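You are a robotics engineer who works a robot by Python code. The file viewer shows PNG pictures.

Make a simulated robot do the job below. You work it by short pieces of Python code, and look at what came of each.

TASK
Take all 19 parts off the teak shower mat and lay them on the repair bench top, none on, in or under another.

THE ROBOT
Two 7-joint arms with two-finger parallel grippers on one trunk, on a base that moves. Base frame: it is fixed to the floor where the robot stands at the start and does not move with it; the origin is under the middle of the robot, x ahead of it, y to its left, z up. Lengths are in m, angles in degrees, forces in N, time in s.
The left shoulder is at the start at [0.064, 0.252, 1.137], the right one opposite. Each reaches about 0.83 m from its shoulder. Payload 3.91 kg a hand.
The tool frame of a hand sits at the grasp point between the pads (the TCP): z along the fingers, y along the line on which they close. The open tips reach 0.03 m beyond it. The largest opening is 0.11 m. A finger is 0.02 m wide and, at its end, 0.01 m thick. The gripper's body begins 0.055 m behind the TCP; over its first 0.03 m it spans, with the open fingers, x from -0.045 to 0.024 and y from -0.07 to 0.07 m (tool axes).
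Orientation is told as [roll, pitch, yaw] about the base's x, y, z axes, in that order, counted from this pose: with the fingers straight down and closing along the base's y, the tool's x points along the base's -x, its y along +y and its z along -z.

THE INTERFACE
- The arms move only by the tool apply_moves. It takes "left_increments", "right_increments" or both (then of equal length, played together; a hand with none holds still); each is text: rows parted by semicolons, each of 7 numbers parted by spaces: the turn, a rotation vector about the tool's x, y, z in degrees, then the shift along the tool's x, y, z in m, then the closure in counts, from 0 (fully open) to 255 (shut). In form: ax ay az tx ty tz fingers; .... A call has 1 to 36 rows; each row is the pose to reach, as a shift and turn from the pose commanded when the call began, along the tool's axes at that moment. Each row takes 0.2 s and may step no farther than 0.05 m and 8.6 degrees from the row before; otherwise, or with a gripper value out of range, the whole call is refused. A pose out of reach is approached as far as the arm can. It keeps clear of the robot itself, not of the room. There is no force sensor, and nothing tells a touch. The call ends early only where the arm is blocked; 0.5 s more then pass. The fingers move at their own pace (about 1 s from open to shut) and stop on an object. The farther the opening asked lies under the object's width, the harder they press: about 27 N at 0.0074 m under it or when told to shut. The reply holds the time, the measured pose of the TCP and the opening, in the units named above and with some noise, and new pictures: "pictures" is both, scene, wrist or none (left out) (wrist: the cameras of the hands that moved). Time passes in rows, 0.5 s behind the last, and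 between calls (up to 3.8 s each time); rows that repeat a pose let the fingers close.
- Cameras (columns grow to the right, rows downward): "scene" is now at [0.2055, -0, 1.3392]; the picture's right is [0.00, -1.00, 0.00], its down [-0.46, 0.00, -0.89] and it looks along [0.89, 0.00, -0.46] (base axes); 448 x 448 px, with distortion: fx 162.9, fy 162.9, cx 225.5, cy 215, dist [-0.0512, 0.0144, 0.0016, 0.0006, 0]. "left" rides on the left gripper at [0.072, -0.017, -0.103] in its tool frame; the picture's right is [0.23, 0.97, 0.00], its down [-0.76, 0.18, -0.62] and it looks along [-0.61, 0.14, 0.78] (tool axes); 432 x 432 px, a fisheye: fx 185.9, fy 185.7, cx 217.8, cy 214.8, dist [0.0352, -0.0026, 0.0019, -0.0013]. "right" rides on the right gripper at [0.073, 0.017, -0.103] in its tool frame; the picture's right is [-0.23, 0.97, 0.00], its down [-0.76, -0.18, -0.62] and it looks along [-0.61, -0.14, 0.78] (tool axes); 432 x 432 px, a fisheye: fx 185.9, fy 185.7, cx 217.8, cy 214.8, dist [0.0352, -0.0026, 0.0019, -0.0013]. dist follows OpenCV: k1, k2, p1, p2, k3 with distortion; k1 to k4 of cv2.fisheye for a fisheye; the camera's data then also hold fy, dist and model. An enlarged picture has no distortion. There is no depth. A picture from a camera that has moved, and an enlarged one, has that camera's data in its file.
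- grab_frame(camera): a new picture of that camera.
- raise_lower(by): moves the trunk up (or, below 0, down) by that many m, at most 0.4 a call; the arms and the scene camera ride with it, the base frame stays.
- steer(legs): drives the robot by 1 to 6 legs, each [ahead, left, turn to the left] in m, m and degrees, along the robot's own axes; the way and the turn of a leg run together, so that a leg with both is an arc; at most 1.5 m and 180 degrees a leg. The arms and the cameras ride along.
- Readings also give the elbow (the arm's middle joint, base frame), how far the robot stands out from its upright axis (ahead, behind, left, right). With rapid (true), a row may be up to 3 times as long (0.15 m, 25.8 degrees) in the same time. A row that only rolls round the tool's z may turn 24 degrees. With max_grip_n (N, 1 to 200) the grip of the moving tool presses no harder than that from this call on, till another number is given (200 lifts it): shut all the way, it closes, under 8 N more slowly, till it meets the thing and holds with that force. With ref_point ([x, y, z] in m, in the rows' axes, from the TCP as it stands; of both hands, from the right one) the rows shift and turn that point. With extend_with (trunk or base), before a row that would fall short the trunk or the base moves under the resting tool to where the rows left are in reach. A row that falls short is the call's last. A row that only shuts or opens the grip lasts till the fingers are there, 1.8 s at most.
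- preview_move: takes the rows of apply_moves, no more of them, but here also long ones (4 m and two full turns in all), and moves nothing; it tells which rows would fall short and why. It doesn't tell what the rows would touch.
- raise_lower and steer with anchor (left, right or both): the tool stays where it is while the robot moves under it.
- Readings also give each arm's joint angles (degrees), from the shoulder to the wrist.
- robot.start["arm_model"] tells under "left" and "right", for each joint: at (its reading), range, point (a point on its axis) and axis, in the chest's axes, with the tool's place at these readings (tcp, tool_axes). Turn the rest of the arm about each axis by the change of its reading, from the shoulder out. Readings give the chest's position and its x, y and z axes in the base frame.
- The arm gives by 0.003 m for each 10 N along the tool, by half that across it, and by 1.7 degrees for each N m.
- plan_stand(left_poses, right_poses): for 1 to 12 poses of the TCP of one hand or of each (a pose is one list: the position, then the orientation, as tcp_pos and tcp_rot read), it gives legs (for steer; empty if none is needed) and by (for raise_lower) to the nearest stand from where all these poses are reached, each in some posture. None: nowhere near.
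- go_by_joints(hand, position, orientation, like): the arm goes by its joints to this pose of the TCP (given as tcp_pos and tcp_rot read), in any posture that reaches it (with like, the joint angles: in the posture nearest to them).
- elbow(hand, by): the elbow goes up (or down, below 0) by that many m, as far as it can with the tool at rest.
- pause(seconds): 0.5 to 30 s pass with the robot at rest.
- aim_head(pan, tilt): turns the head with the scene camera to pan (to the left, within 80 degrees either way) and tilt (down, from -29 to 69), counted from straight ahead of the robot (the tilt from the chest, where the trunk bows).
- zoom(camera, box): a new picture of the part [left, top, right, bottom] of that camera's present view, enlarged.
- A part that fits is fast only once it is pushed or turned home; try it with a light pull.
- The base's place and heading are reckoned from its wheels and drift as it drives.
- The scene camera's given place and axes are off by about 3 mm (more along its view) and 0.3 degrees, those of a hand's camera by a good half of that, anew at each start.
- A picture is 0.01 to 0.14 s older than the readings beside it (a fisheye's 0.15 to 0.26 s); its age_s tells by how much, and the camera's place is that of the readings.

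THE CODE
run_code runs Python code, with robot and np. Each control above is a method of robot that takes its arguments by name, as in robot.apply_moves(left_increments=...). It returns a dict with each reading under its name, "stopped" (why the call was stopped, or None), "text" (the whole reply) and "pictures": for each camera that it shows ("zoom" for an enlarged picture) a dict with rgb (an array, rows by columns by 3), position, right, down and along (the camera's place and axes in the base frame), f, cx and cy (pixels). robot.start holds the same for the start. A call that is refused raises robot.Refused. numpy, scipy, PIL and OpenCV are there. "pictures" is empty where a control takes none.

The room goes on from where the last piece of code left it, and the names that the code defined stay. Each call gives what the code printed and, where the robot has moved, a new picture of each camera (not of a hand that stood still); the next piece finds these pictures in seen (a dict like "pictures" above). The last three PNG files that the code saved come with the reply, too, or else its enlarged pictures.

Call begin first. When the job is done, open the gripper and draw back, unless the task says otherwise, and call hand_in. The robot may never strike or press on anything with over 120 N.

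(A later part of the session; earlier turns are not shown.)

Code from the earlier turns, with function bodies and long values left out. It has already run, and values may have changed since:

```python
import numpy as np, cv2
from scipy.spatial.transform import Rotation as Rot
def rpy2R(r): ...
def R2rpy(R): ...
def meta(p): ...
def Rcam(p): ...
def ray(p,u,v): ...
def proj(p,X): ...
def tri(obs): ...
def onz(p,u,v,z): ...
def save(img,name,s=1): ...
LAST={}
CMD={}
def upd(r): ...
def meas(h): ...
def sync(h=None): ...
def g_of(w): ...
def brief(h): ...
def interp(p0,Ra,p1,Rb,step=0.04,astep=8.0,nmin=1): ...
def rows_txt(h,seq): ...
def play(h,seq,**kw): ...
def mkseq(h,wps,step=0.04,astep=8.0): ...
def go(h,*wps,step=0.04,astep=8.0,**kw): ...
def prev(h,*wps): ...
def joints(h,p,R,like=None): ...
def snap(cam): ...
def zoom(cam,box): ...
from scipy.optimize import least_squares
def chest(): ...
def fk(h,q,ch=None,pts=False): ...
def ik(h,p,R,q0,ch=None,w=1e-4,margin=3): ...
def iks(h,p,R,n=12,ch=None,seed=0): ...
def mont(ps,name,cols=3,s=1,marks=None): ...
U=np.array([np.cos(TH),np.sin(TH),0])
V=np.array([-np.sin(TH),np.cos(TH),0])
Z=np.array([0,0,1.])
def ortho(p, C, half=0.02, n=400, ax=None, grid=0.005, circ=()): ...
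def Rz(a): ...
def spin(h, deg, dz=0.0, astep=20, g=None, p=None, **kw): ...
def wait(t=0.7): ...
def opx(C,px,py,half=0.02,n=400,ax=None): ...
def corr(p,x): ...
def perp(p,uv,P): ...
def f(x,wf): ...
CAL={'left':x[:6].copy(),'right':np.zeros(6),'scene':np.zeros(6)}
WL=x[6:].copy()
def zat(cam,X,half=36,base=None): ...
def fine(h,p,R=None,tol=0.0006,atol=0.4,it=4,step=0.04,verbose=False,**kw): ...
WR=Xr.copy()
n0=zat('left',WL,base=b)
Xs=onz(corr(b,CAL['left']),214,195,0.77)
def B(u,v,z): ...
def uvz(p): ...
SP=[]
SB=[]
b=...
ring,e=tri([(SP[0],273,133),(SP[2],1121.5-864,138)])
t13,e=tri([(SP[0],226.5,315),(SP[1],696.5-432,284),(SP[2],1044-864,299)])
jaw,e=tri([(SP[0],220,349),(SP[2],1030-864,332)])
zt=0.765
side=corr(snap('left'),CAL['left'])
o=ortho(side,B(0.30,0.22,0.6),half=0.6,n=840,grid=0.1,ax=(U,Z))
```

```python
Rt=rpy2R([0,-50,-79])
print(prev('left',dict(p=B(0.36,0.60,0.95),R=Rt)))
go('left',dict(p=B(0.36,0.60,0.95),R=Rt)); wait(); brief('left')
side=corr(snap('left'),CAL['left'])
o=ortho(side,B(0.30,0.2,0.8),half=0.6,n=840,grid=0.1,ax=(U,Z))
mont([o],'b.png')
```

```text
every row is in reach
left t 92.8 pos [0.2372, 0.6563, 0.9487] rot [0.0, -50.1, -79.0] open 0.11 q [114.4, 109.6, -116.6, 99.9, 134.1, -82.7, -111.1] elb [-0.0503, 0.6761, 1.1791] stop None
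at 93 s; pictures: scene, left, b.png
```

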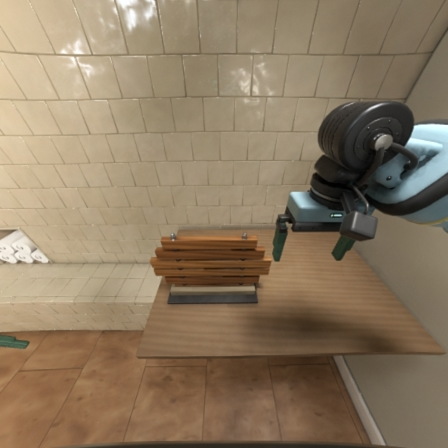

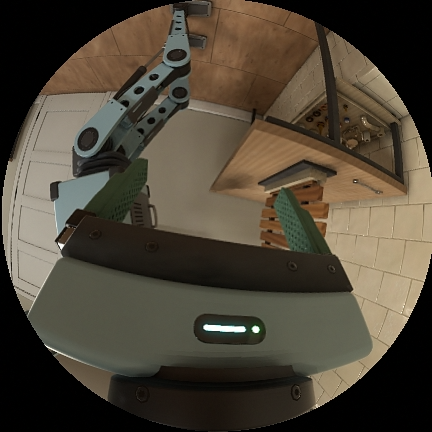

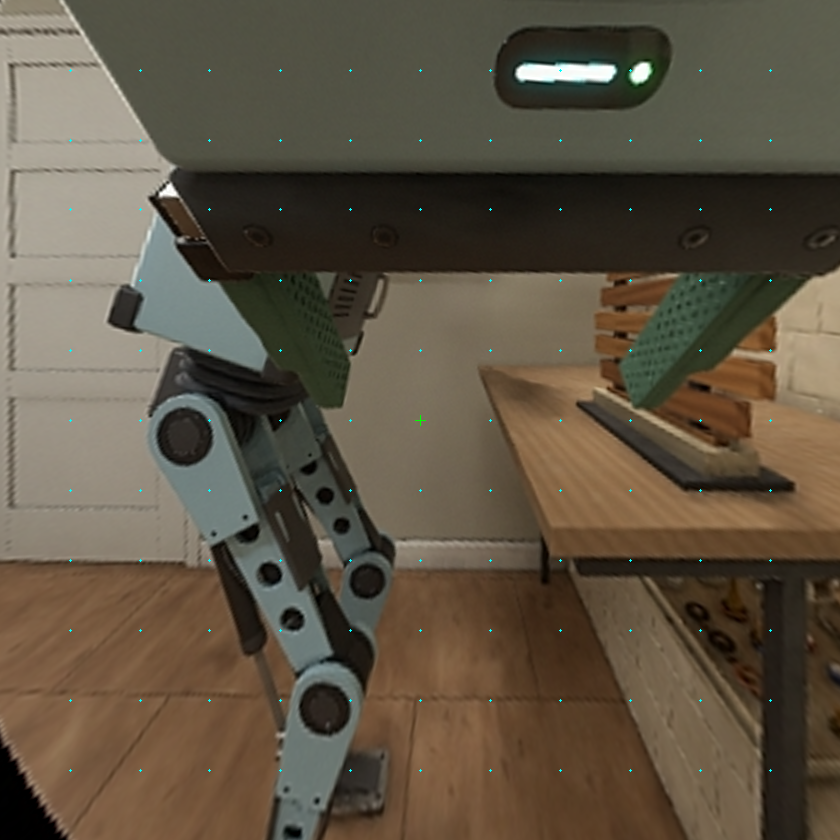

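```python
go('left',dict(p=B(0.36,0.60,1.0),R=rpy2R([0,0,-79])),dict(R=rpy2R([0,0,11]))); go('left',dict(p=B(0.44,0.45,1.14))); brief('left')
print(prev('right',dict(p=B(0.47,-0.2,1.14),R=rpy2R([0,0,11]))))
sync('right'); go('right',dict(p=B(0.47,-0.2,1.14),R=rpy2R([0,0,11]))); brief('right')
r=upd(robot.steer(legs=[[0.15,0.10,0]])); print(r['text']); wait(1.0); sync()
```

```text
left t 98.7 pos [0.3445, 0.5252, 1.1357] rot [0.1, 0.4, 11.3] open 0.11 q [116.3, 79.3, -73.1, 131.9, 108.3, -107.2, 56.1] elb [0.1166, 0.7096, 1.2283] stop None
every row is in reach
right t 100.0 pos [0.4983, -0.1045, 1.1414] rot [-0.2, 0.0, 11.1] open 0.1101 q [117.3, 67.3, -73.7, 128.3, -72.2, 106.7, -116.1] elb [0.3946, -0.3809, 1.2343] stop None
clock: 102.1
left_tcp_pos: [0.4719, 0.6517, 1.1375]
left_tcp_rot: [0.0, 0.3, 11.1]
left_opening: 0.11
left_joint angles: [123.9, 79.6, -80.0, 131.9, 109.2, -106.3, 55.6]
left_elbow: [0.2434, 0.8373, 1.2342]
right_tcp_pos: [0.6238, 0.0216, 1.1411]
right_tcp_rot: [-0.4, 0.1, 10.8]
right_opening: 0.1101
right_joint angles: [117.3, 67.1, -73.7, 128.2, -72.2, 106.8, -115.9]
right_elbow: [0.5214, -0.2512, 1.2382]
trunk travel left (down, up): [-0.46, 0.054]
robot x, y, heading: [0.2287, 0.2458, 10.7]
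stands out: [0.397, 0.28, 0.642, 0.618]
chest position: [0.2485, 0.2528, 1.2104]
chest axes: [[0.9289, 0.1779, -0.3247], [-0.1879, 0.9822, 0.0003], [0.319, 0.0607, 0.9458]]
head pan, tilt: [0.0, 35.0]
at 103 s; pictures: scene, right, left
```

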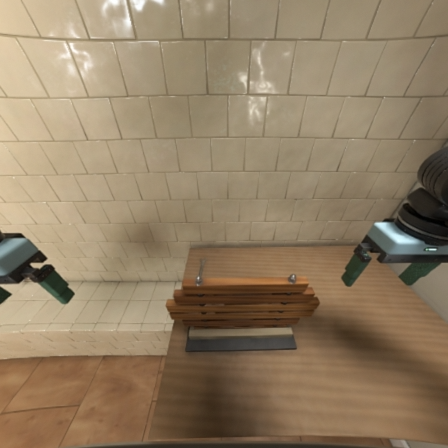

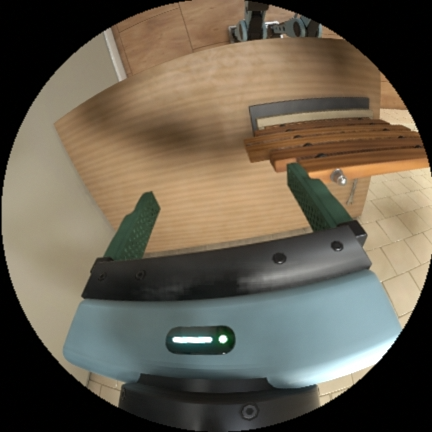

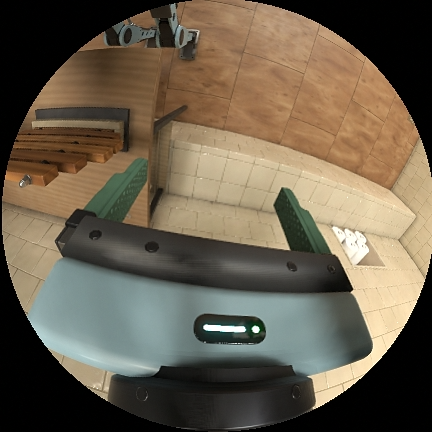

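```python
ZR=[]
def zraw(cam,X,half=36):
    b=snap(cam); W=b['rgb'].shape[0]
    u,v=proj(b,X); u=np.clip(u,half,W-half); v=np.clip(v,half,W-half)
    return zoom(cam,[u-half,v-half,u+half,v+half])
go('right',dict(p=np.r_[WR[:2],1.14],R=rpy2R([0,0,11])),dict(p=np.r_[WR[:2],1.12]))
for i in range(4):
    wait(0.8); brief('right'); ZR.append(zraw('right',WR+Z*0.005))
    if i<3: spin('right',90)
spin('right',-270)
for du,dv in [(-0.05,0.05),(-0.05,-0.05),(0.04,-0.05),(0.04,0.05)]:
    go('right',dict(p=np.r_[WR[:2],1.12]+du*U+dv*V)); wait(0.8); ZR.append(zraw('right',WR+Z*0.005))
brief('right')
mont([ortho(p,WR,half=0.02,n=320) for p in ZR],'a.png',cols=4)
G1=zoom('right',[115,175,187,247]); G2=zoom('right',[255,145,327,217])
pG,RG=meas('right')
pts=[pG+RG@np.array([sx*0.01,sy*0.0555,0.03]) for sx in(-1,1) for sy in (-1,1)]
mont([G1,G2],'b.png',marks=pts)
```

```text
right t 105.3 pos [0.6401, 0.166, 1.1191] rot [0.0, 0.0, 11.3] open 0.1101 q [114.8, 41.2, -77.6, 119.5, -77.8, 101.9, -100.5] elb [0.6163, -0.1326, 1.2406] stop None
!! None ['right hand out of reach, approached as far as the arm can: row 5 (row 5: joint 6, 7 at its end (1 is at the shoulder); short by 0.002 m and 15.0 degrees)']
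right t 107.8 pos [0.6382, 0.1679, 1.1207] rot [-0.4, -0.3, 86.4] open 0.1101 q [101.5, 36.7, -60.7, 119.9, -83.2, 114.3, -172.5] elb [0.6275, -0.112, 1.1798] stop None
!! None ['right hand out of reach, approached as far as the arm can: row 1 (row 1: joint 6, 7 at its end (1 is at the shoulder); short by 0.0 m and 18.0 degrees)']
right t 108.9 pos [0.6382, 0.1679, 1.1206] rot [-0.4, -0.3, 86.4] open 0.1101 q [101.5, 36.7, -60.7, 119.9, -83.2, 114.3, -172.5] elb [0.6275, -0.112, 1.1798] stop None
!! None ['right hand out of reach, approached as far as the arm can: row 1 (row 1: joint 6, 7 at its end (1 is at the shoulder); short by 0.0 m and 18.0 degrees)']
right t 110.0 pos [0.6382, 0.1679, 1.1206] rot [-0.4, -0.3, 86.4] open 0.1101 q [101.5, 36.7, -60.7, 119.9, -83.2, 114.3, -172.5] elb [0.6275, -0.112, 1.1798] stop None
right t 121.1 pos [0.6684, 0.225, 1.1212] rot [-0.2, -0.6, 176.3] open 0.1101 q [132.5, 30.7, -99.2, 107.4, -69.5, 86.8, 89.0] elb [0.6194, -0.0753, 1.3207] stop None
at 121 s; pictures: scene, right, a.png, b.png
```

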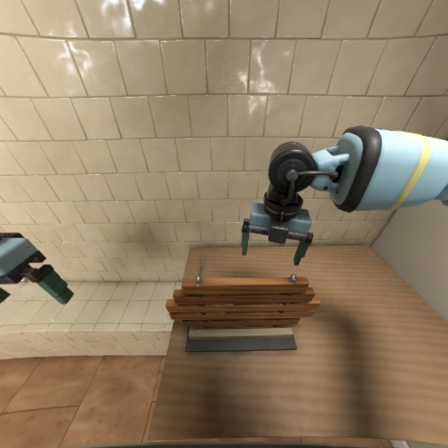

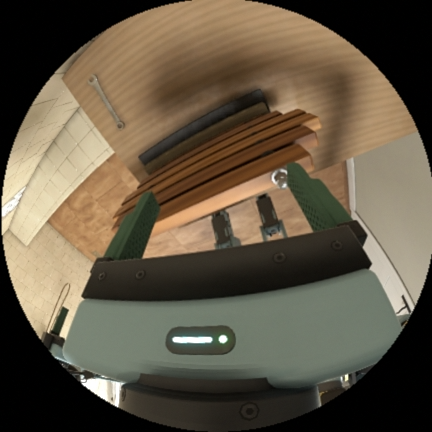

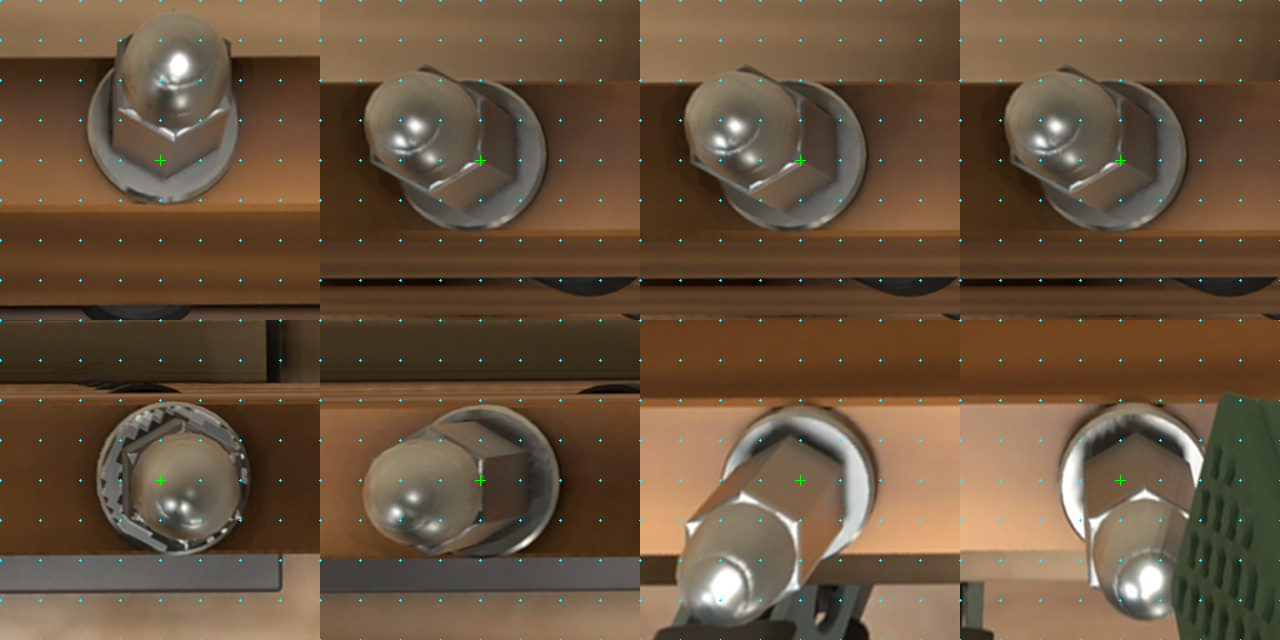

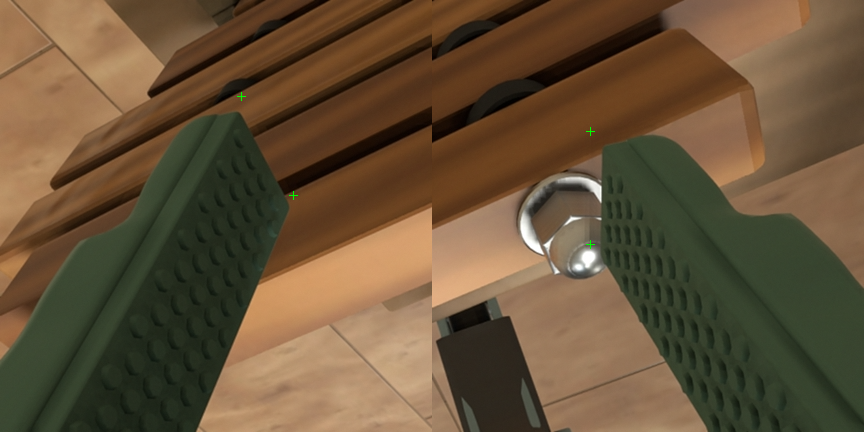

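```python
obs=[(ZR[i],proj(ZR[i],opx(WR,*c,n=320))) for i,c in zip([0,1,4,5,6,7],[(163,126),(151,153),(174,157),(164,162),(159,166),(175,165)])]
pF,RF=pG,RG
fo=[(G1,(238,112),[0.01,-0.0555,0.03]),(G1,(290,207),[-0.01,-0.0555,0.03]),(G2,(171,145),[0.01,0.0555,0.03]),(G2,(171,258),[-0.01,0.0555,0.03])]
for wf in (0,1):
    s=least_squares(f,np.r_[np.zeros(6),WR],args=(wf,),x_scale=1e-3); x=s.x
    print(wf,'t',x[:3],'tool',RF.T@Rcam(G1)@x[:3],'rot',np.degrees(x[3:6]),'X',x[6:],'res',np.round(np.linalg.norm(s.fun[:30].reshape(-1,3),axis=1),1))
CAL['right']=x[:6].copy(); WR=x[6:].copy(); print(uvz(WR),uvz(WL))
class Bad(Exception): pass
_play=play
def play(h,seq,soft=False,**kw):
    r=_play(h,seq,**kw)
    if r.get('bad') and not soft: brief(h); raise Bad(h)
    return r
spin('right',195); go('right',dict(p=B(0.60,-0.12,1.13),R=rpy2R([0,0,11]))); brief('right')
# spanner reach check
for dz in (0,):
    for q in iks('left',B(0.89,0.312,0.787),rpy2R([0,0,8]),6): print(np.round(q),uvz(fk('left',q,pts=True)[2][3]))
print(robot.plan_stand(left_poses=[list(B(0.89,0.312,0.787))+[0,0,8],list(B(0.89,0.312,0.85))+[0,0,8]])['text'])
```

```text
0 t [-0.0011 -0.0006 -0.0004] tool [ 0.001  -0.0009  0.    ] rot [ 0.025  -0.0268  0.0019] X [0.6413 0.1676 1.0571] res [0.8 0.9 0.2 0.7 0.8 0.4 0.  0.  0.  0. ]
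1 t [-0.0009 -0.0023  0.0018] tool [ 0.0009 -0.0008  0.0029] rot [ 0.0563 -0.023  -0.0263] X [0.6413 0.1676 1.0542] res [0.8 1.  0.2 0.7 0.7 0.5 0.8 1.  0.4 0.5]
[0.6614 0.0421 1.0542] [0.6597 0.2607 1.0547]
right t 125.5 pos [0.6108, -0.0026, 1.1305] rot [-0.1, 0.1, 10.8] open 0.1101 q [118.5, 73.3, -76.1, 131.6, -72.2, 105.2, -119.1] elb [0.4926, -0.2752, 1.2308] stop None
[ 78.  -3. -49.  28.  40. -80.  21.] [0.6088 0.4144 1.0525]
[  89.    1.  -95.   28.  -96.   70. -154.] [0.6249 0.4264 1.0859]
[ 75.  -6. -28.  28.  20. -83.  16.] [0.6019 0.4003 1.0436]
legs: [[0.075, 0.0, 0.0]]
by: -0.1
at 125 s; pictures: scene, right
```

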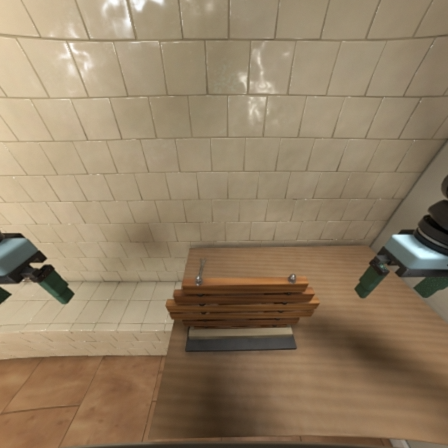

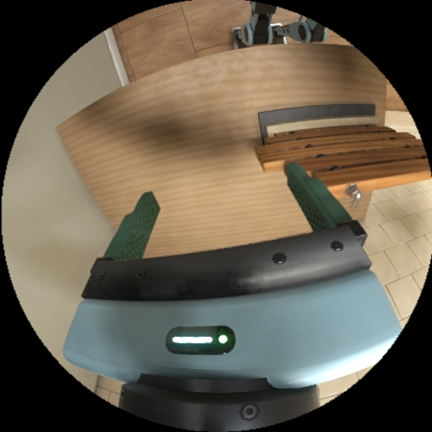

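```python
go('right',dict(p=B(0.59,-0.18,1.15)))
upd(robot.raise_lower(by=-0.08)); wait(); sync(); brief('left'); brief('right'); print(LAST['chest position'],LAST['chest axes'],LAST['stands out'])
for q in iks('left',B(0.89,0.312,0.787),rpy2R([0,0,8]),6): print(np.round(q),uvz(fk('left',q,pts=True)[2][3]))
print(prev('left',dict(p=B(0.70,0.52,1.05),R=rpy2R([0,0,8])),dict(p=B(0.87,0.46,0.98)),dict(p=B(0.89,0.312,0.90)),dict(p=B(0.89,0.312,0.787))))
```

```text
left t 128.5 pos [0.4715, 0.6534, 1.0577] rot [0.0, 0.4, 11.2] open 0.11 q [99.8, 78.4, -39.2, 135.5, 112.0, -115.0, 60.7] elb [0.272, 0.8439, 1.1102] stop None
right t 128.5 pos [0.6117, -0.0628, 1.0718] rot [-0.3, 0.4, 10.9] open 0.1101 q [108.0, 83.1, -46.7, 131.3, -67.9, 115.3, -127.4] elb [0.4689, -0.2964, 1.1241] stop None
[0.2763, 0.2581, 1.1236] [[0.8614, 0.1648, -0.4804], [-0.188, 0.9822, 0.0], [0.4718, 0.0903, 0.8771]] [0.374, 0.299, 0.648, 0.651]
[ 88.   9. -53.  60.  48. -97.  35.] [0.6328 0.4815 0.9579]
[ 109.   15.  -98.   60.  -93.   76. -137.] [0.6626 0.5067 1.052 ]
[  82.    3.  -37.   60.   32. -103.   27.] [0.6192 0.453  0.9322]
every row is in reach
at 129 s; pictures: scene, right, left
```

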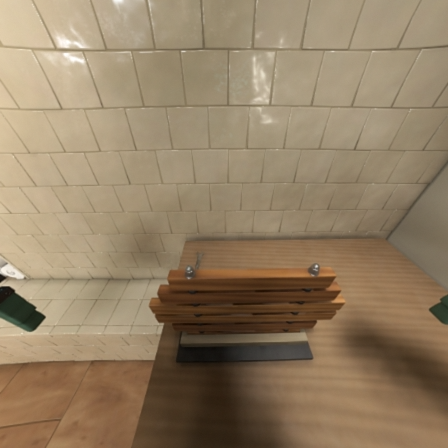

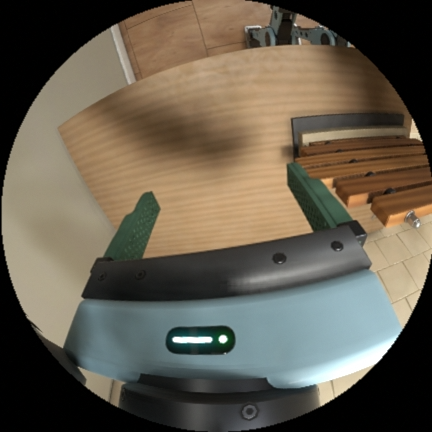

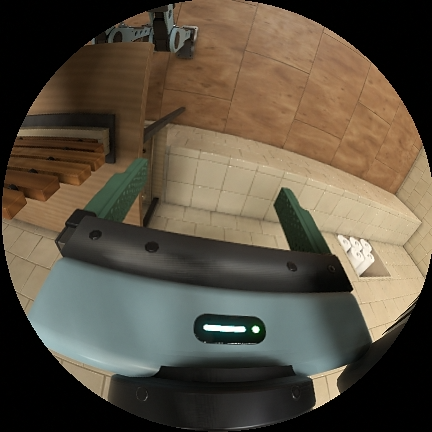

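```python
def info(h):
    p,R,P=fk(h,LAST[h+'_joint angles'],pts=True)
    print(h,'uvz',uvz(LAST[h+'_tcp_pos']),'rot',LAST[h+'_tcp_rot'],'open',LAST[h+'_opening'],'elb',uvz(LAST[h+'_elbow']),'q',np.round(LAST[h+'_joint angles']),'t',LAST['clock'])
go('left',dict(p=B(0.70,0.52,1.03),R=rpy2R([0,0,8])),dict(p=B(0.86,0.46,0.98))); info('left')
go('left',dict(p=B(0.87,0.38,0.90),g=g_of(0.06))); wait(); info('left')
Xs=B(0.89,0.312,0.763)
SP=[zat('left',Xs,half=70)]
mont(SP,'a.png')
```

```text
left uvz [0.8619 0.4589 0.9803] rot [0.0, -0.3, 7.8] open 0.11 elb [0.6152 0.6384 1.1091] q [ 116.   39.  -76.   82.   86. -102.   39.] t 130.9
left uvz [0.8702 0.3799 0.9019] rot [0.0, -0.4, 7.8] open 0.0604 elb [0.6432 0.5876 1.0704] q [110.  29. -80.  78.  81. -94.  45.] t 132.7
at 133 s; pictures: scene, left, a.png
```

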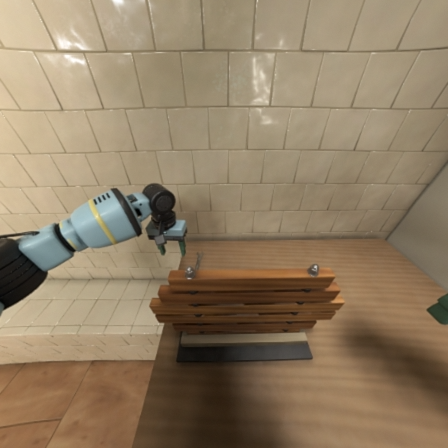

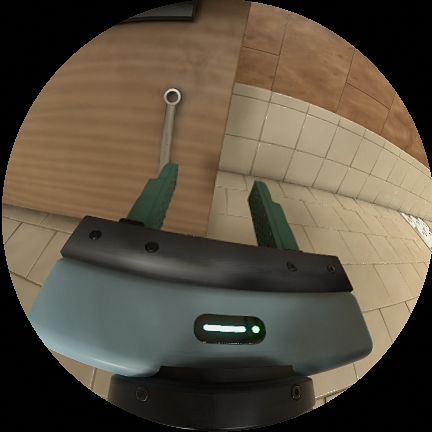

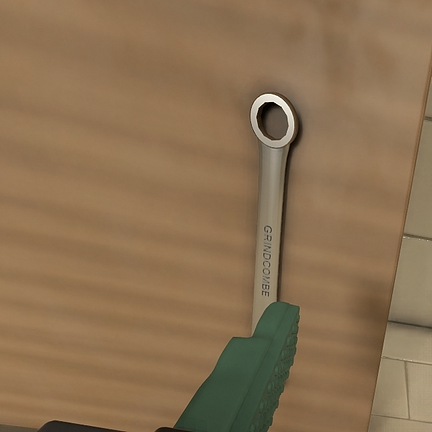

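```python
SQ=[];RG_=[zat('left',B(0.8174,0.3164,0.765))]
for u,v,z in [(0.90,0.29,0.87),(0.89,0.312,0.84)]:
    go('left',dict(p=B(u,v,z))); wait(); info('left')
    SQ.append(zat('left',Xs,half=70)); RG_.append(zat('left',B(0.8174,0.3164,0.765)))
mont([ortho(p,B(0.8174,0.3164,0.765),half=0.02) for p in RG_],'a.png')
mont([ortho(p,B(0.89,0.312,0.763),half=0.1,n=700,grid=0.01) for p in SQ],'b.png')
```

```text
left uvz [0.8993 0.2902 0.8713] rot [-0.1, -0.4, 8.0] open 0.0604 elb [0.6658 0.4952 1.0638] q [109.  12. -82.  60.  78. -90.  44.] t 134.4
left uvz [0.889  0.3104 0.8421] rot [-0.1, -0.4, 7.8] open 0.0604 elb [0.6598 0.5164 1.0493] q [106.  16. -82.  64.  77. -88.  44.] t 135.7
at 136 s; pictures: scene, left, a.png, b.png
```

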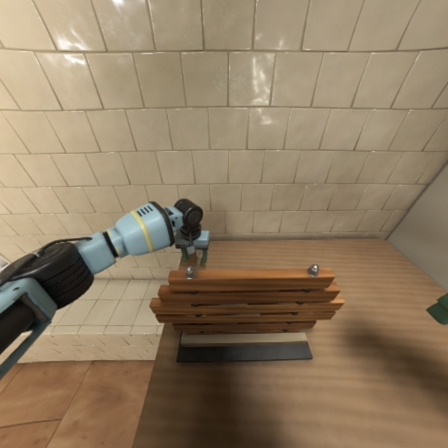

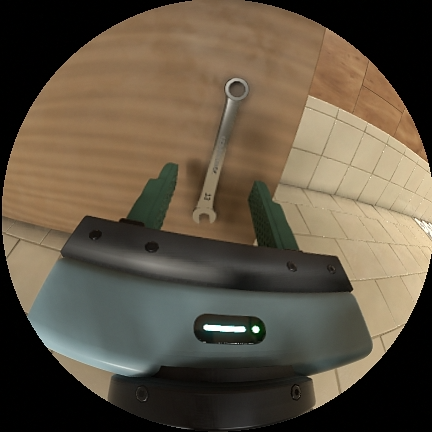

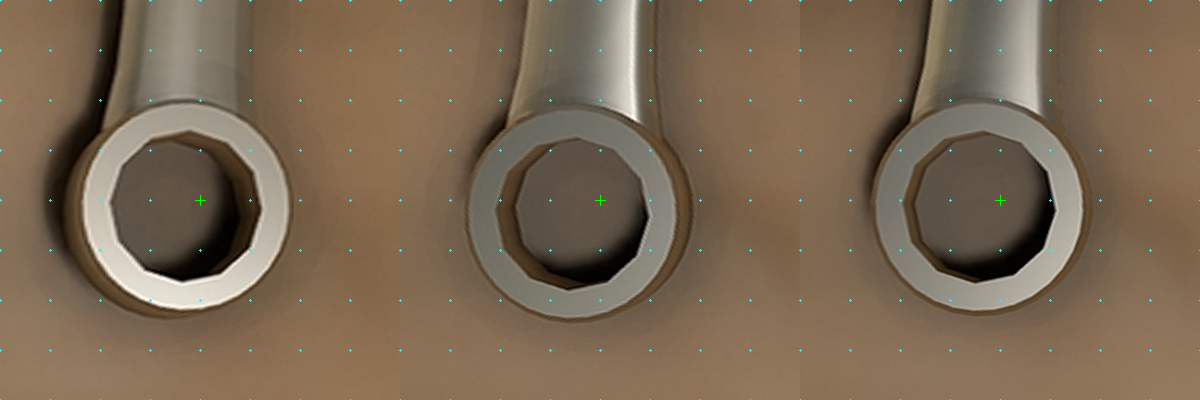

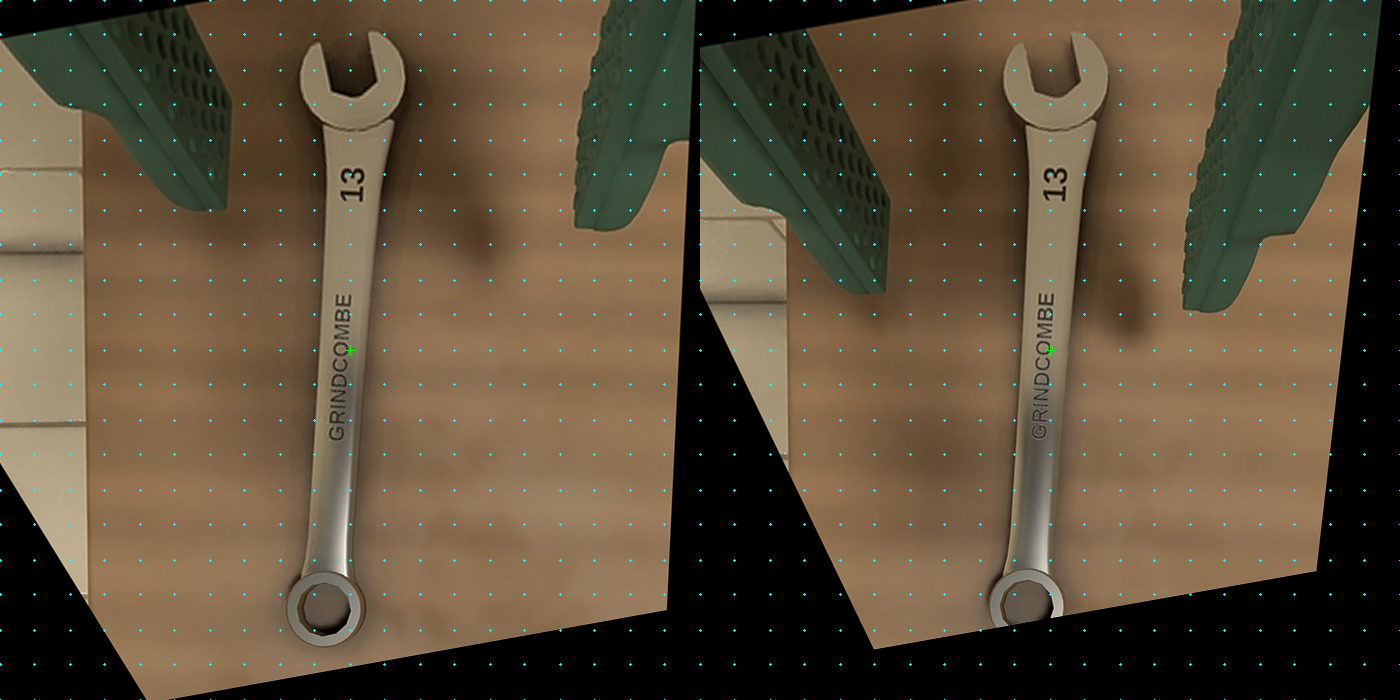

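```python
C=B(0.8174,0.3164,0.765)
ring,e=tri([(p,*proj(p,opx(C,*c))) for p,c in zip(RG_,[(186,206),(173,214),(180,207)])]); print(uvz(ring),e)
C2=B(0.89,0.312,0.763)
t13,e=tri([(p,*proj(p,opx(C2,*c,half=0.1,n=700))) for p,c in zip(SQ,[(353,185),(356,185)])]); print(uvz(t13),e)
SPYAW=8.2; sdir=Rz(SPYAW)@np.array([1.,0,0])
ring0=ring.copy(); SG=ring+0.095*sdir; print(uvz(SG))
go('left',dict(p=np.r_[SG[:2],0.82],R=rpy2R([0,0,SPYAW]),g=g_of(0.034)))
fine('left',np.r_[SG[:2],0.80],verbose=True,it=3,step=0.01); wait()
a=zat('left',np.r_[SG[:2],0.765],half=50)
mont([a,ortho(a,np.r_[SG[:2],0.763],half=0.03,n=432)],'a.png'); info('left')
```

```text
[0.8164 0.3183 0.7681] [0.0001, 0.0004, 0.0004]
[0.9348 0.3102 0.7667] [0.0003, 0.0003]
[0.9113 0.3137 0.7681]
  err [ 1.9 -1.4 -0.4] 0.64
  err [-1.4 -0.3  0.6] 0.14
  err [1.3 0.1 0.2] 0.25
left uvz [0.9125 0.3132 0.8004] rot [-0.1, 0.1, 8.2] open 0.0344 elb [0.6588 0.4874 1.0314] q [103.  11. -82.  51.  75. -84.  37.] t 138.9
at 139 s; pictures: scene, left, a.png
```

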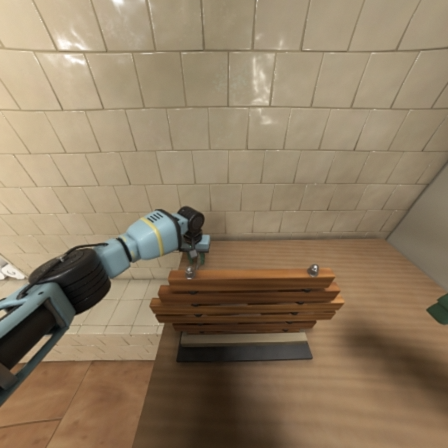

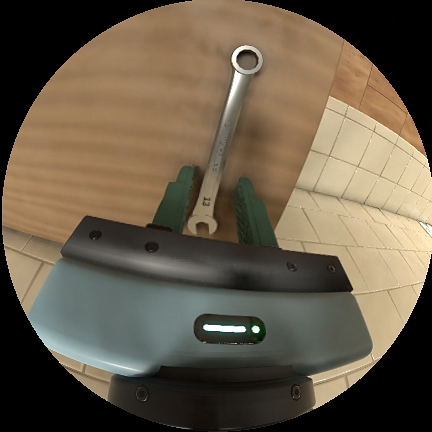

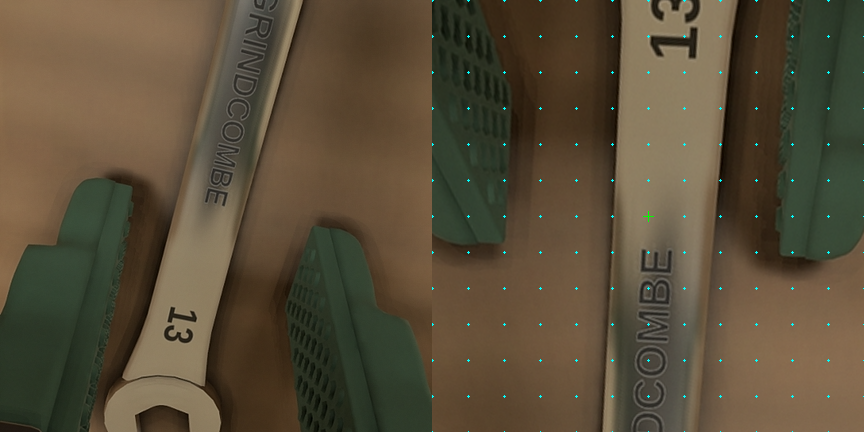

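```python
def probe(h,zmin,step=0.001,lag=0.0018,verbose=True,axis=None):
    # step down until the measured height falls behind the aim by lag (relative to its lag at the start)
    ax=-Z if axis is None else axis
    e0=None; log=[]
    while CMD[h][0][2]-step>=zmin-1e-9:
        go(h,dict(d=ax*step))
        zc=-CMD[h][0]@ax; zm=-meas(h)[0]@ax; log.append((round(zc,4),round(zm,4),round((zm-zc)*1000,1)))
        if e0 is None: e0=zm-zc
        e0=min(e0,zm-zc)
        if zm-zc-e0>lag: break
    if verbose: print(log)
    return log
go('left',dict(d=-0.002*V-0.004*Z))
log=probe('left',0.783); info('left')
a=zat('left',np.r_[SG[:2],0.765],half=50); mont([a,ortho(a,np.r_[SG[:2],0.763],half=0.03,n=432)],'a.png')
```

```text
[(np.float64(0.795), np.float64(0.7954), np.float64(0.4)), (np.float64(0.794), np.float64(0.7945), np.float64(0.5)), (np.float64(0.793), np.float64(0.7934), np.float64(0.4)), (np.float64(0.792), np.float64(0.793), np.float64(1.0)), (np.float64(0.791), np.float64(0.791), np.float64(0.0)), (np.float64(0.79), np.float64(0.7896), np.float64(-0.4)), (np.float64(0.789), np.float64(0.7892), np.float64(0.2)), (np.float64(0.788), np.float64(0.7892), np.float64(1.2)), (np.float64(0.787), np.float64(0.7907), np.float64(3.7))]
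left uvz [0.9118 0.3121 0.7907] rot [0.0, 0.0, 8.6] open 0.0346 elb [0.6583 0.4804 1.0247] q [102.  10. -82.  50.  75. -83.  37.] t 143.9
at 144 s; pictures: scene, left, a.png
```

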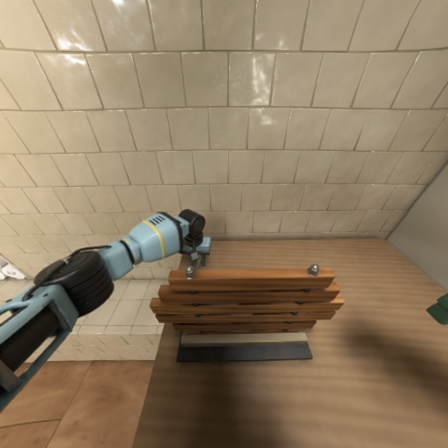

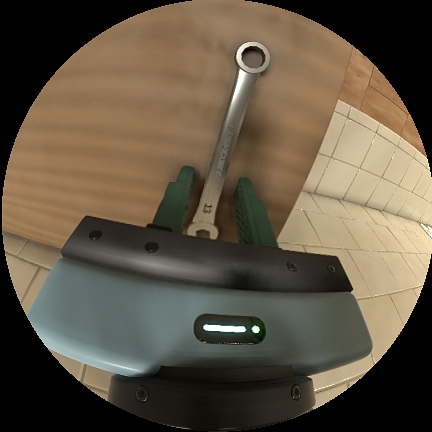

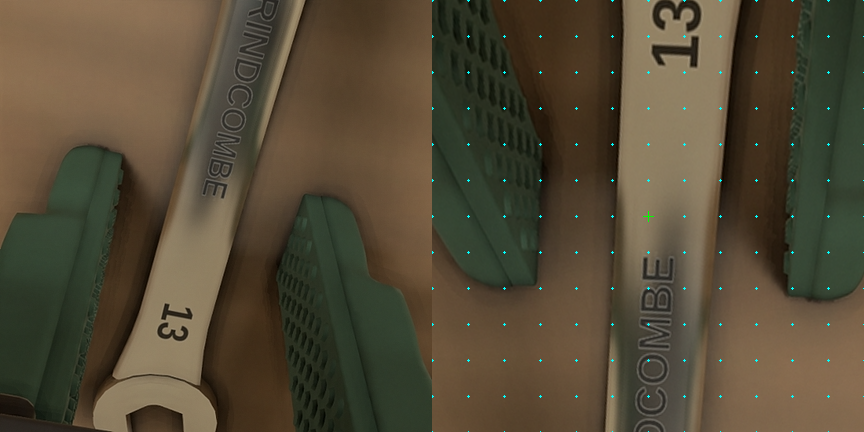

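```python
ZB=0.760
def probe(h,zmin,step=0.001,lag=0.002,verbose=True):
    log=[]; es=[]
    while CMD[h][0][2]-step>=zmin-1e-9:
        go(h,dict(d=-Z*step))
        zc=CMD[h][0][2]; zm=meas(h)[0][2]; log.append((round(float(zc),4),round(float(zm),4)))
        es.append(zm-zc)
        if len(es)>2 and es[-1]-np.median(es[:max(2,len(es)-3)])>lag: break
    if verbose: print(log)
    return log
go('left',dict(d=Z*0.0035)); info('left')
go('left',dict(g=255)); wait(0.5); info('left')
SPHOME=(CMD['left'][0].copy(),CMD['left'][1].copy())
a=zat('left',ring0); 
go('left',dict(d=Z*0.03),step=0.01); wait(); info('left')
b=snap('left'); a2=zat('left',ring0+Z*0.03,base=b); a3=zat('left',meas('left')[0]-Z*0.026,half=50,base=b)
mont([a,a2,a3],'a.png')
```

```text
left uvz [0.9114 0.3117 0.7893] rot [0.0, 0.0, 8.5] open 0.0346 elb [0.6639 0.4843 1.0247] q [102.  10. -82.  50.  75. -83.  37.] t 144.4
left uvz [0.9113 0.3117 0.7896] rot [-0.1, 0.1, 8.6] open 0.0133 elb [0.6639 0.4843 1.0247] q [102.  10. -82.  50.  75. -83.  37.] t 145.7
left uvz [0.9109 0.3118 0.8223] rot [-0.1, 0.1, 8.7] open 0.0133 elb [0.6611 0.4897 1.0453] q [105.  12. -83.  54.  77. -85.  39.] t 147.4
at 147 s; pictures: scene, left, a.png
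```

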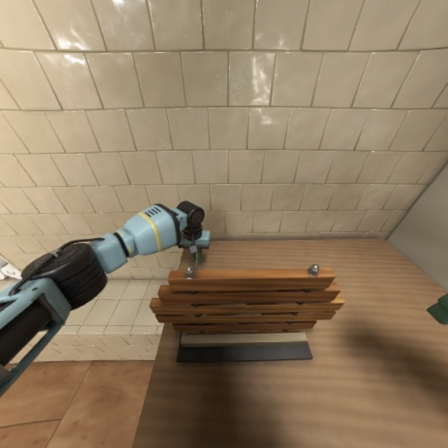

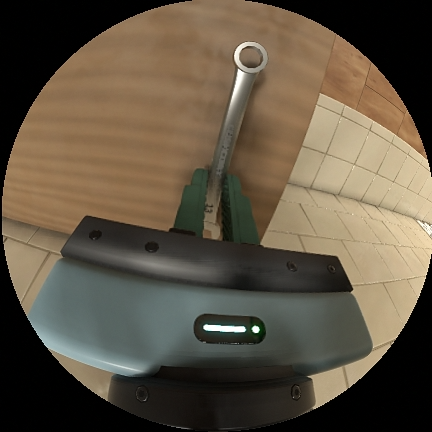

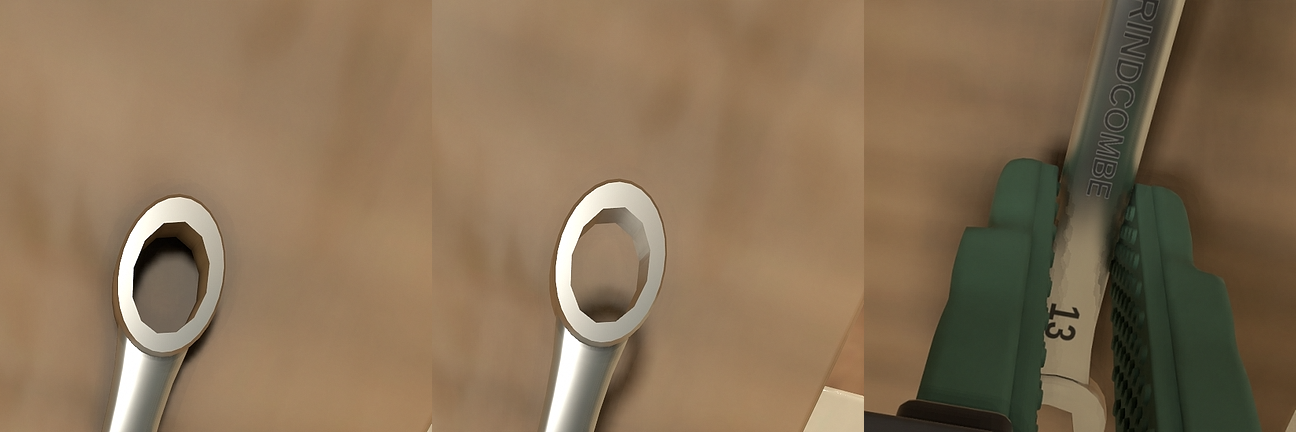

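```python
p,R=meas('left')
Ct=p+R@np.array([0.095,0,0.0215])
o1=ortho(a2,Ct,half=0.015,n=450,ax=(R@np.array([0,-1.,0]),R@np.array([-1.,0,0])),circ=[0.0075])
go('left',dict(p=B(0.89,0.33,0.92)),dict(p=B(0.85,0.36,1.02)),dict(p=B(0.81,0.34,1.13))); info('left')
upd(robot.raise_lower(by=0.10,anchor='left')); wait(); sync(); info('left'); info('right'); print(LAST['chest position'],LAST['trunk travel left (down, up)'])
p,R=meas('left'); Ct=p+R@np.array([0.095,0,0.0215]); a3=zat('left',Ct)
o2=ortho(a3,Ct,half=0.015,n=450,ax=(R@np.array([0,-1.,0]),R@np.array([-1.,0,0])),circ=[0.0075])
mont([o1,o2],'a.png')
```

```text
left uvz [0.812  0.3385 1.132 ] rot [0.0, 0.2, 8.7] open 0.0133 elb [0.624  0.5721 1.2409] q [ 142.   26.  -90.   80.  109. -104.   54.] t 149.7
left uvz [0.8125 0.3392 1.1315] rot [-0.1, 0.2, 8.7] open 0.0133 elb [0.6074 0.5663 1.3047] q [122.  25. -98.  80. 104. -92.  51.] t 152.6
right uvz [ 0.5903 -0.1792  1.1715] rot [-0.2, 0.3, 10.8] open 0.1101 elb [ 0.3937 -0.3727  1.2216] q [  93.   78.  -48.  126.  -74.  116. -129.] t 152.6
[0.2404, 0.2514, 1.2295] [-0.48, 0.034]
at 153 s; pictures: scene, right, left, a.png
```

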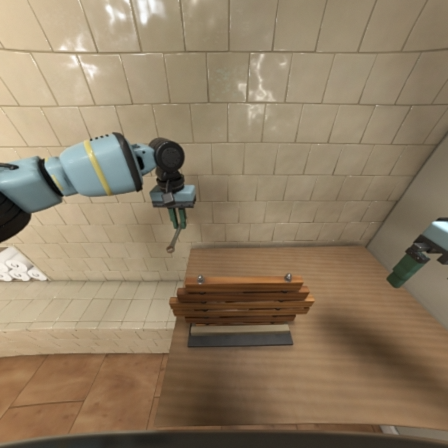

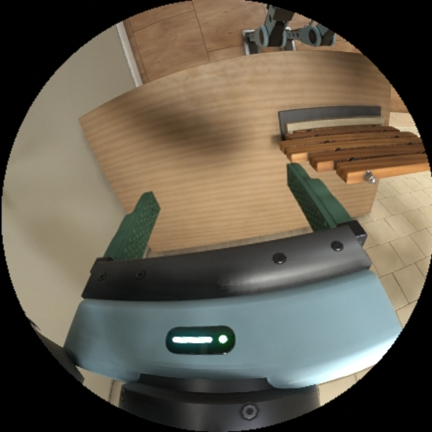

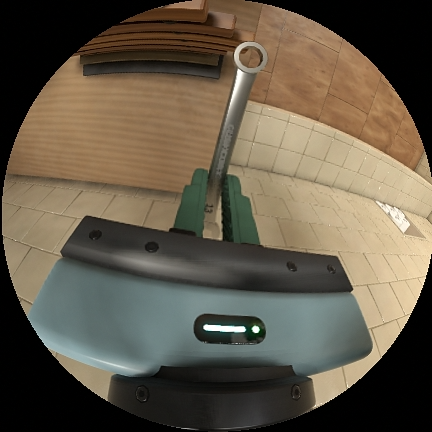

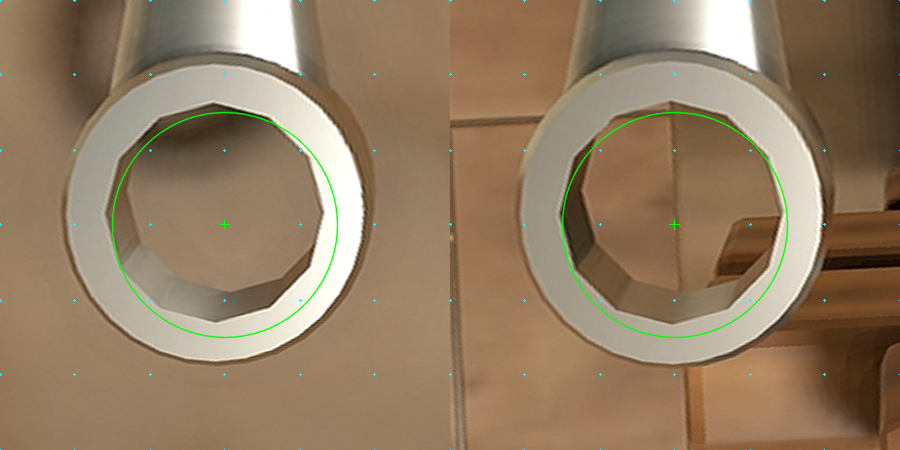

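```python
TC={}
for h in ('left','right'):
    b=snap(h); p,R=meas(h); print(h,R.T@(b['position']-p), (R.T@Rcam(b)).T)
    TC[h]=(R.T@(b['position']-p),R.T@Rcam(b))
RINGT=np.array([0.0942,0.0002,0.0215])   # top centre of the ring in the tool frame
def ring_pose(Xr,yaw):
    R=rpy2R([0,0,yaw]); return Xr-R@RINGT,R
p,R=ring_pose(np.r_[WL[:2],1.095],-19); go('left',dict(p=p,R=R),astep=6)
p,R=ring_pose(np.r_[WL[:2],1.084],-19); fine('left',p,R,it=2,step=0.01); wait(); info('left')
a=zat('left',np.r_[WL[:2],1.08]); s=zat('scene',WL+Z*0.015,half=25)
mont([ortho(a,np.r_[WL[:2],1.084],half=0.015,n=448,circ=[0.0075]),ortho(a,WL+Z*0.010,half=0.015,n=448,circ=[0.0075]),s],'a.png')
```

```text
left [ 0.0711 -0.0168 -0.1035] [[ 0.2247  0.9744  0.0008]
 [-0.7613  0.1762 -0.624 ]
 [-0.6081  0.1397  0.7814]]
right [ 0.073   0.0171 -0.1035] [[-0.2259  0.9741  0.0004]
 [-0.7611 -0.1762 -0.6243]
 [-0.6081 -0.1414  0.7812]]
left uvz [0.7415 0.2125 1.1051] rot [0.1, -0.2, -19.2] open 0.0133 elb [0.6272 0.4969 1.3019] q [119.  13. -96.  87. 103. -88.  43.] t 156.3
at 156 s; pictures: scene, left, a.png
```

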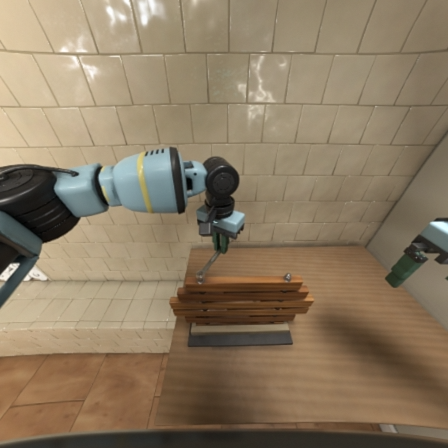

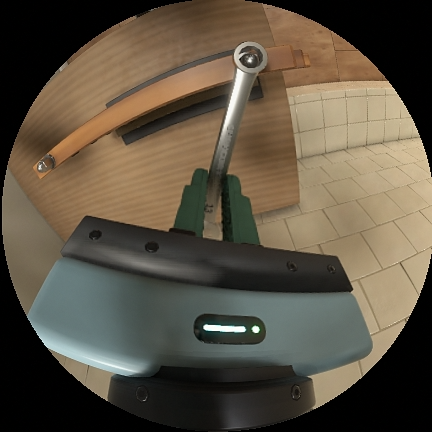

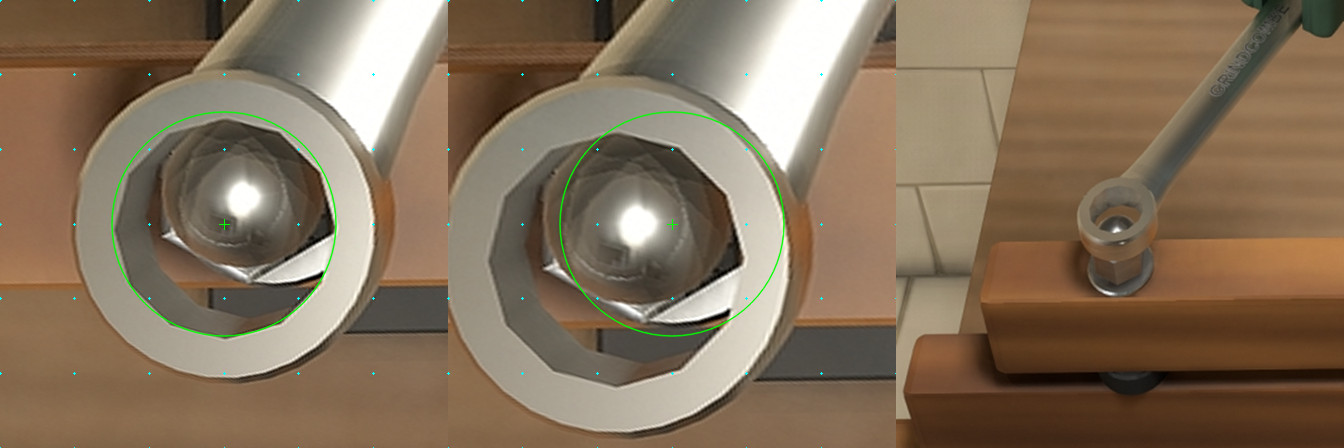

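```python
def ringview(W,name='a.png',zr=None):
    a=zat('left',np.r_[W[:2],1.075]); s=zat('scene',W+Z*0.012,half=25)
    p,R=meas('left'); rc=p+R@RINGT
    print('ring',uvz(rc),'rel',np.round((uvz(rc)-uvz(W))*1000,1),'cmd',np.round((uvz(CMD['left'][0]+CMD['left'][1]@RINGT)-uvz(W))*1000,1),LAST['left_tcp_rot'],LAST['left_opening'])
    mont([ortho(a,np.r_[W[:2],rc[2]],half=0.015,n=448,circ=[0.0075]),ortho(a,W+Z*0.010,half=0.015,n=448,circ=[0.0075]),s],name)
    return a
go('left',dict(d=0.00195*V+0.0012*U),dict()); go('left',dict(d=-Z*0.009),step=0.003); wait()
a=ringview(WL)
```

```text
ring [0.6609 0.2617 1.0732] rel [ 1.2  1.  18.5] cmd [ 1.2  1.9 20.3] [0.1, 0.0, -19.2] 0.0133
at 158 s; pictures: scene, left, a.png
```

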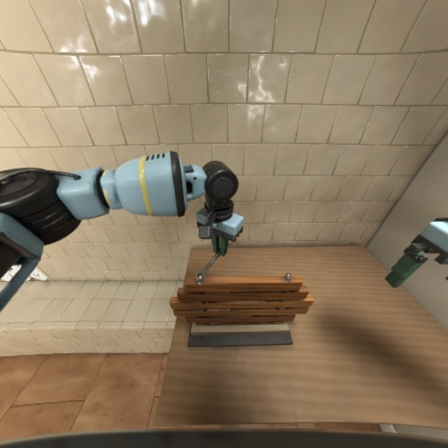

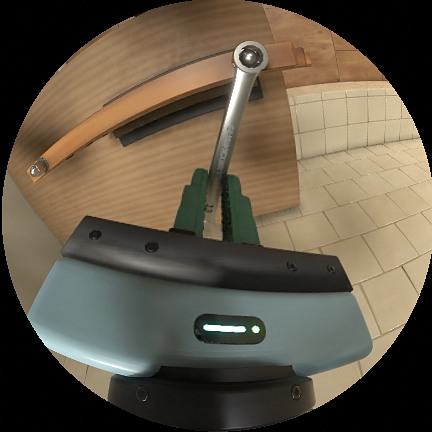

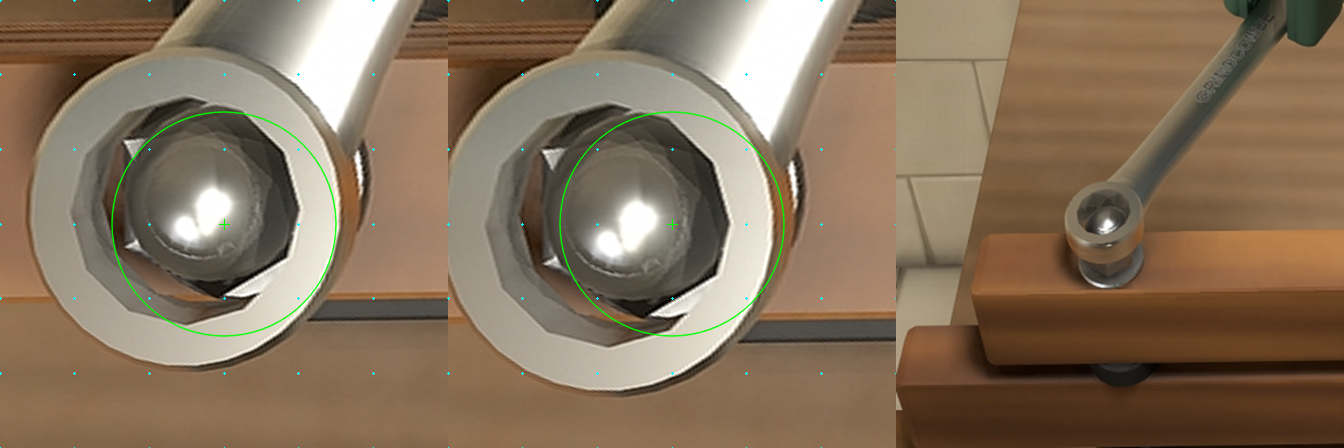

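```python
go('left',dict(d=-0.0006*V))
z0=CMD['left'][0][2]
log=probe('left',z0-0.0101,step=0.002,lag=0.003); wait()
a=ringview(WL)
```

```text
[(1.0945, 1.0937), (1.0925, 1.0922), (1.0905, 1.0902), (1.0885, 1.0886), (1.0865, 1.0864)]
ring [0.66   0.2601 1.0648] rel [ 0.3 -0.6 10.1] cmd [ 1.2  1.3 10.3] [0.1, 0.0, -19.2] 0.0133
at 162 s; pictures: scene, left, a.png
```

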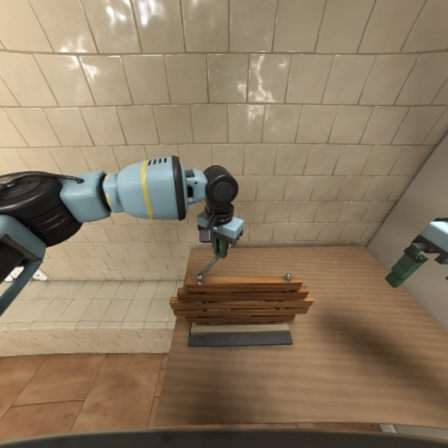

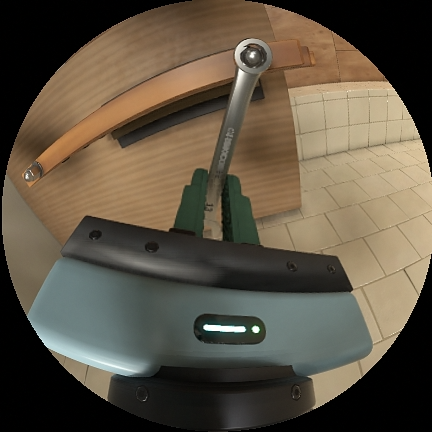

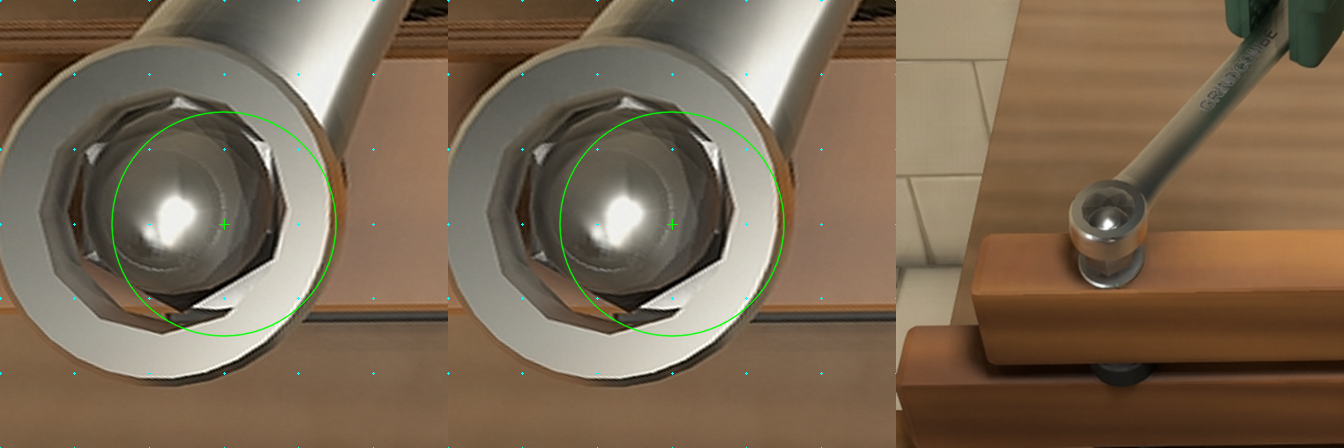

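```python
TC['left']=(np.array([0.0716,-0.0168,-0.103]),TC['left'][1]); TC['right']=(np.array([0.073,0.017,-0.1032]),TC['right'][1])
def toolpic(h,pic):
    # the same (corrected) picture, with its camera given in the tool frame
    t,Rc=TC[h]; q=dict(pic); q['position']=t; q['right'],q['down'],q['along']=Rc.T
    return corr(q,CAL[h])
def zt(h,Xt,half=36):
    b=snap(h); tb=toolpic(h,b); u,v=proj(tb,Xt); u=np.clip(u,half,432-half); v=np.clip(v,half,432-half)
    z=zoom(h,[u-half,v-half,u+half,v+half]); return toolpic(h,z),corr(z,CAL[h])
AXT=(np.array([0,-1.,0]),np.array([-1.,0,0]))
t,w=zt('left',RINGT)
ims=[]
for tilt in (0,4,6,8):
    Rp=Rot.from_euler('y',tilt,degrees=True).as_matrix(); piv=np.array([0,0,0.026])
    c=piv+Rp@(RINGT-piv); print(tilt,c)
    ims.append(ortho(t,c,half=0.015,n=330,ax=(Rp@AXT[0],Rp@AXT[1]),circ=[0.0075]))
mont(ims,'a.png',cols=4)
```

```text
0 [0.0942 0.0002 0.0215]
4 [0.0937 0.0002 0.0149]
6 [0.0932 0.0002 0.0117]
8 [0.0927 0.0002 0.0084]
at 162 s; pictures: a.png
```

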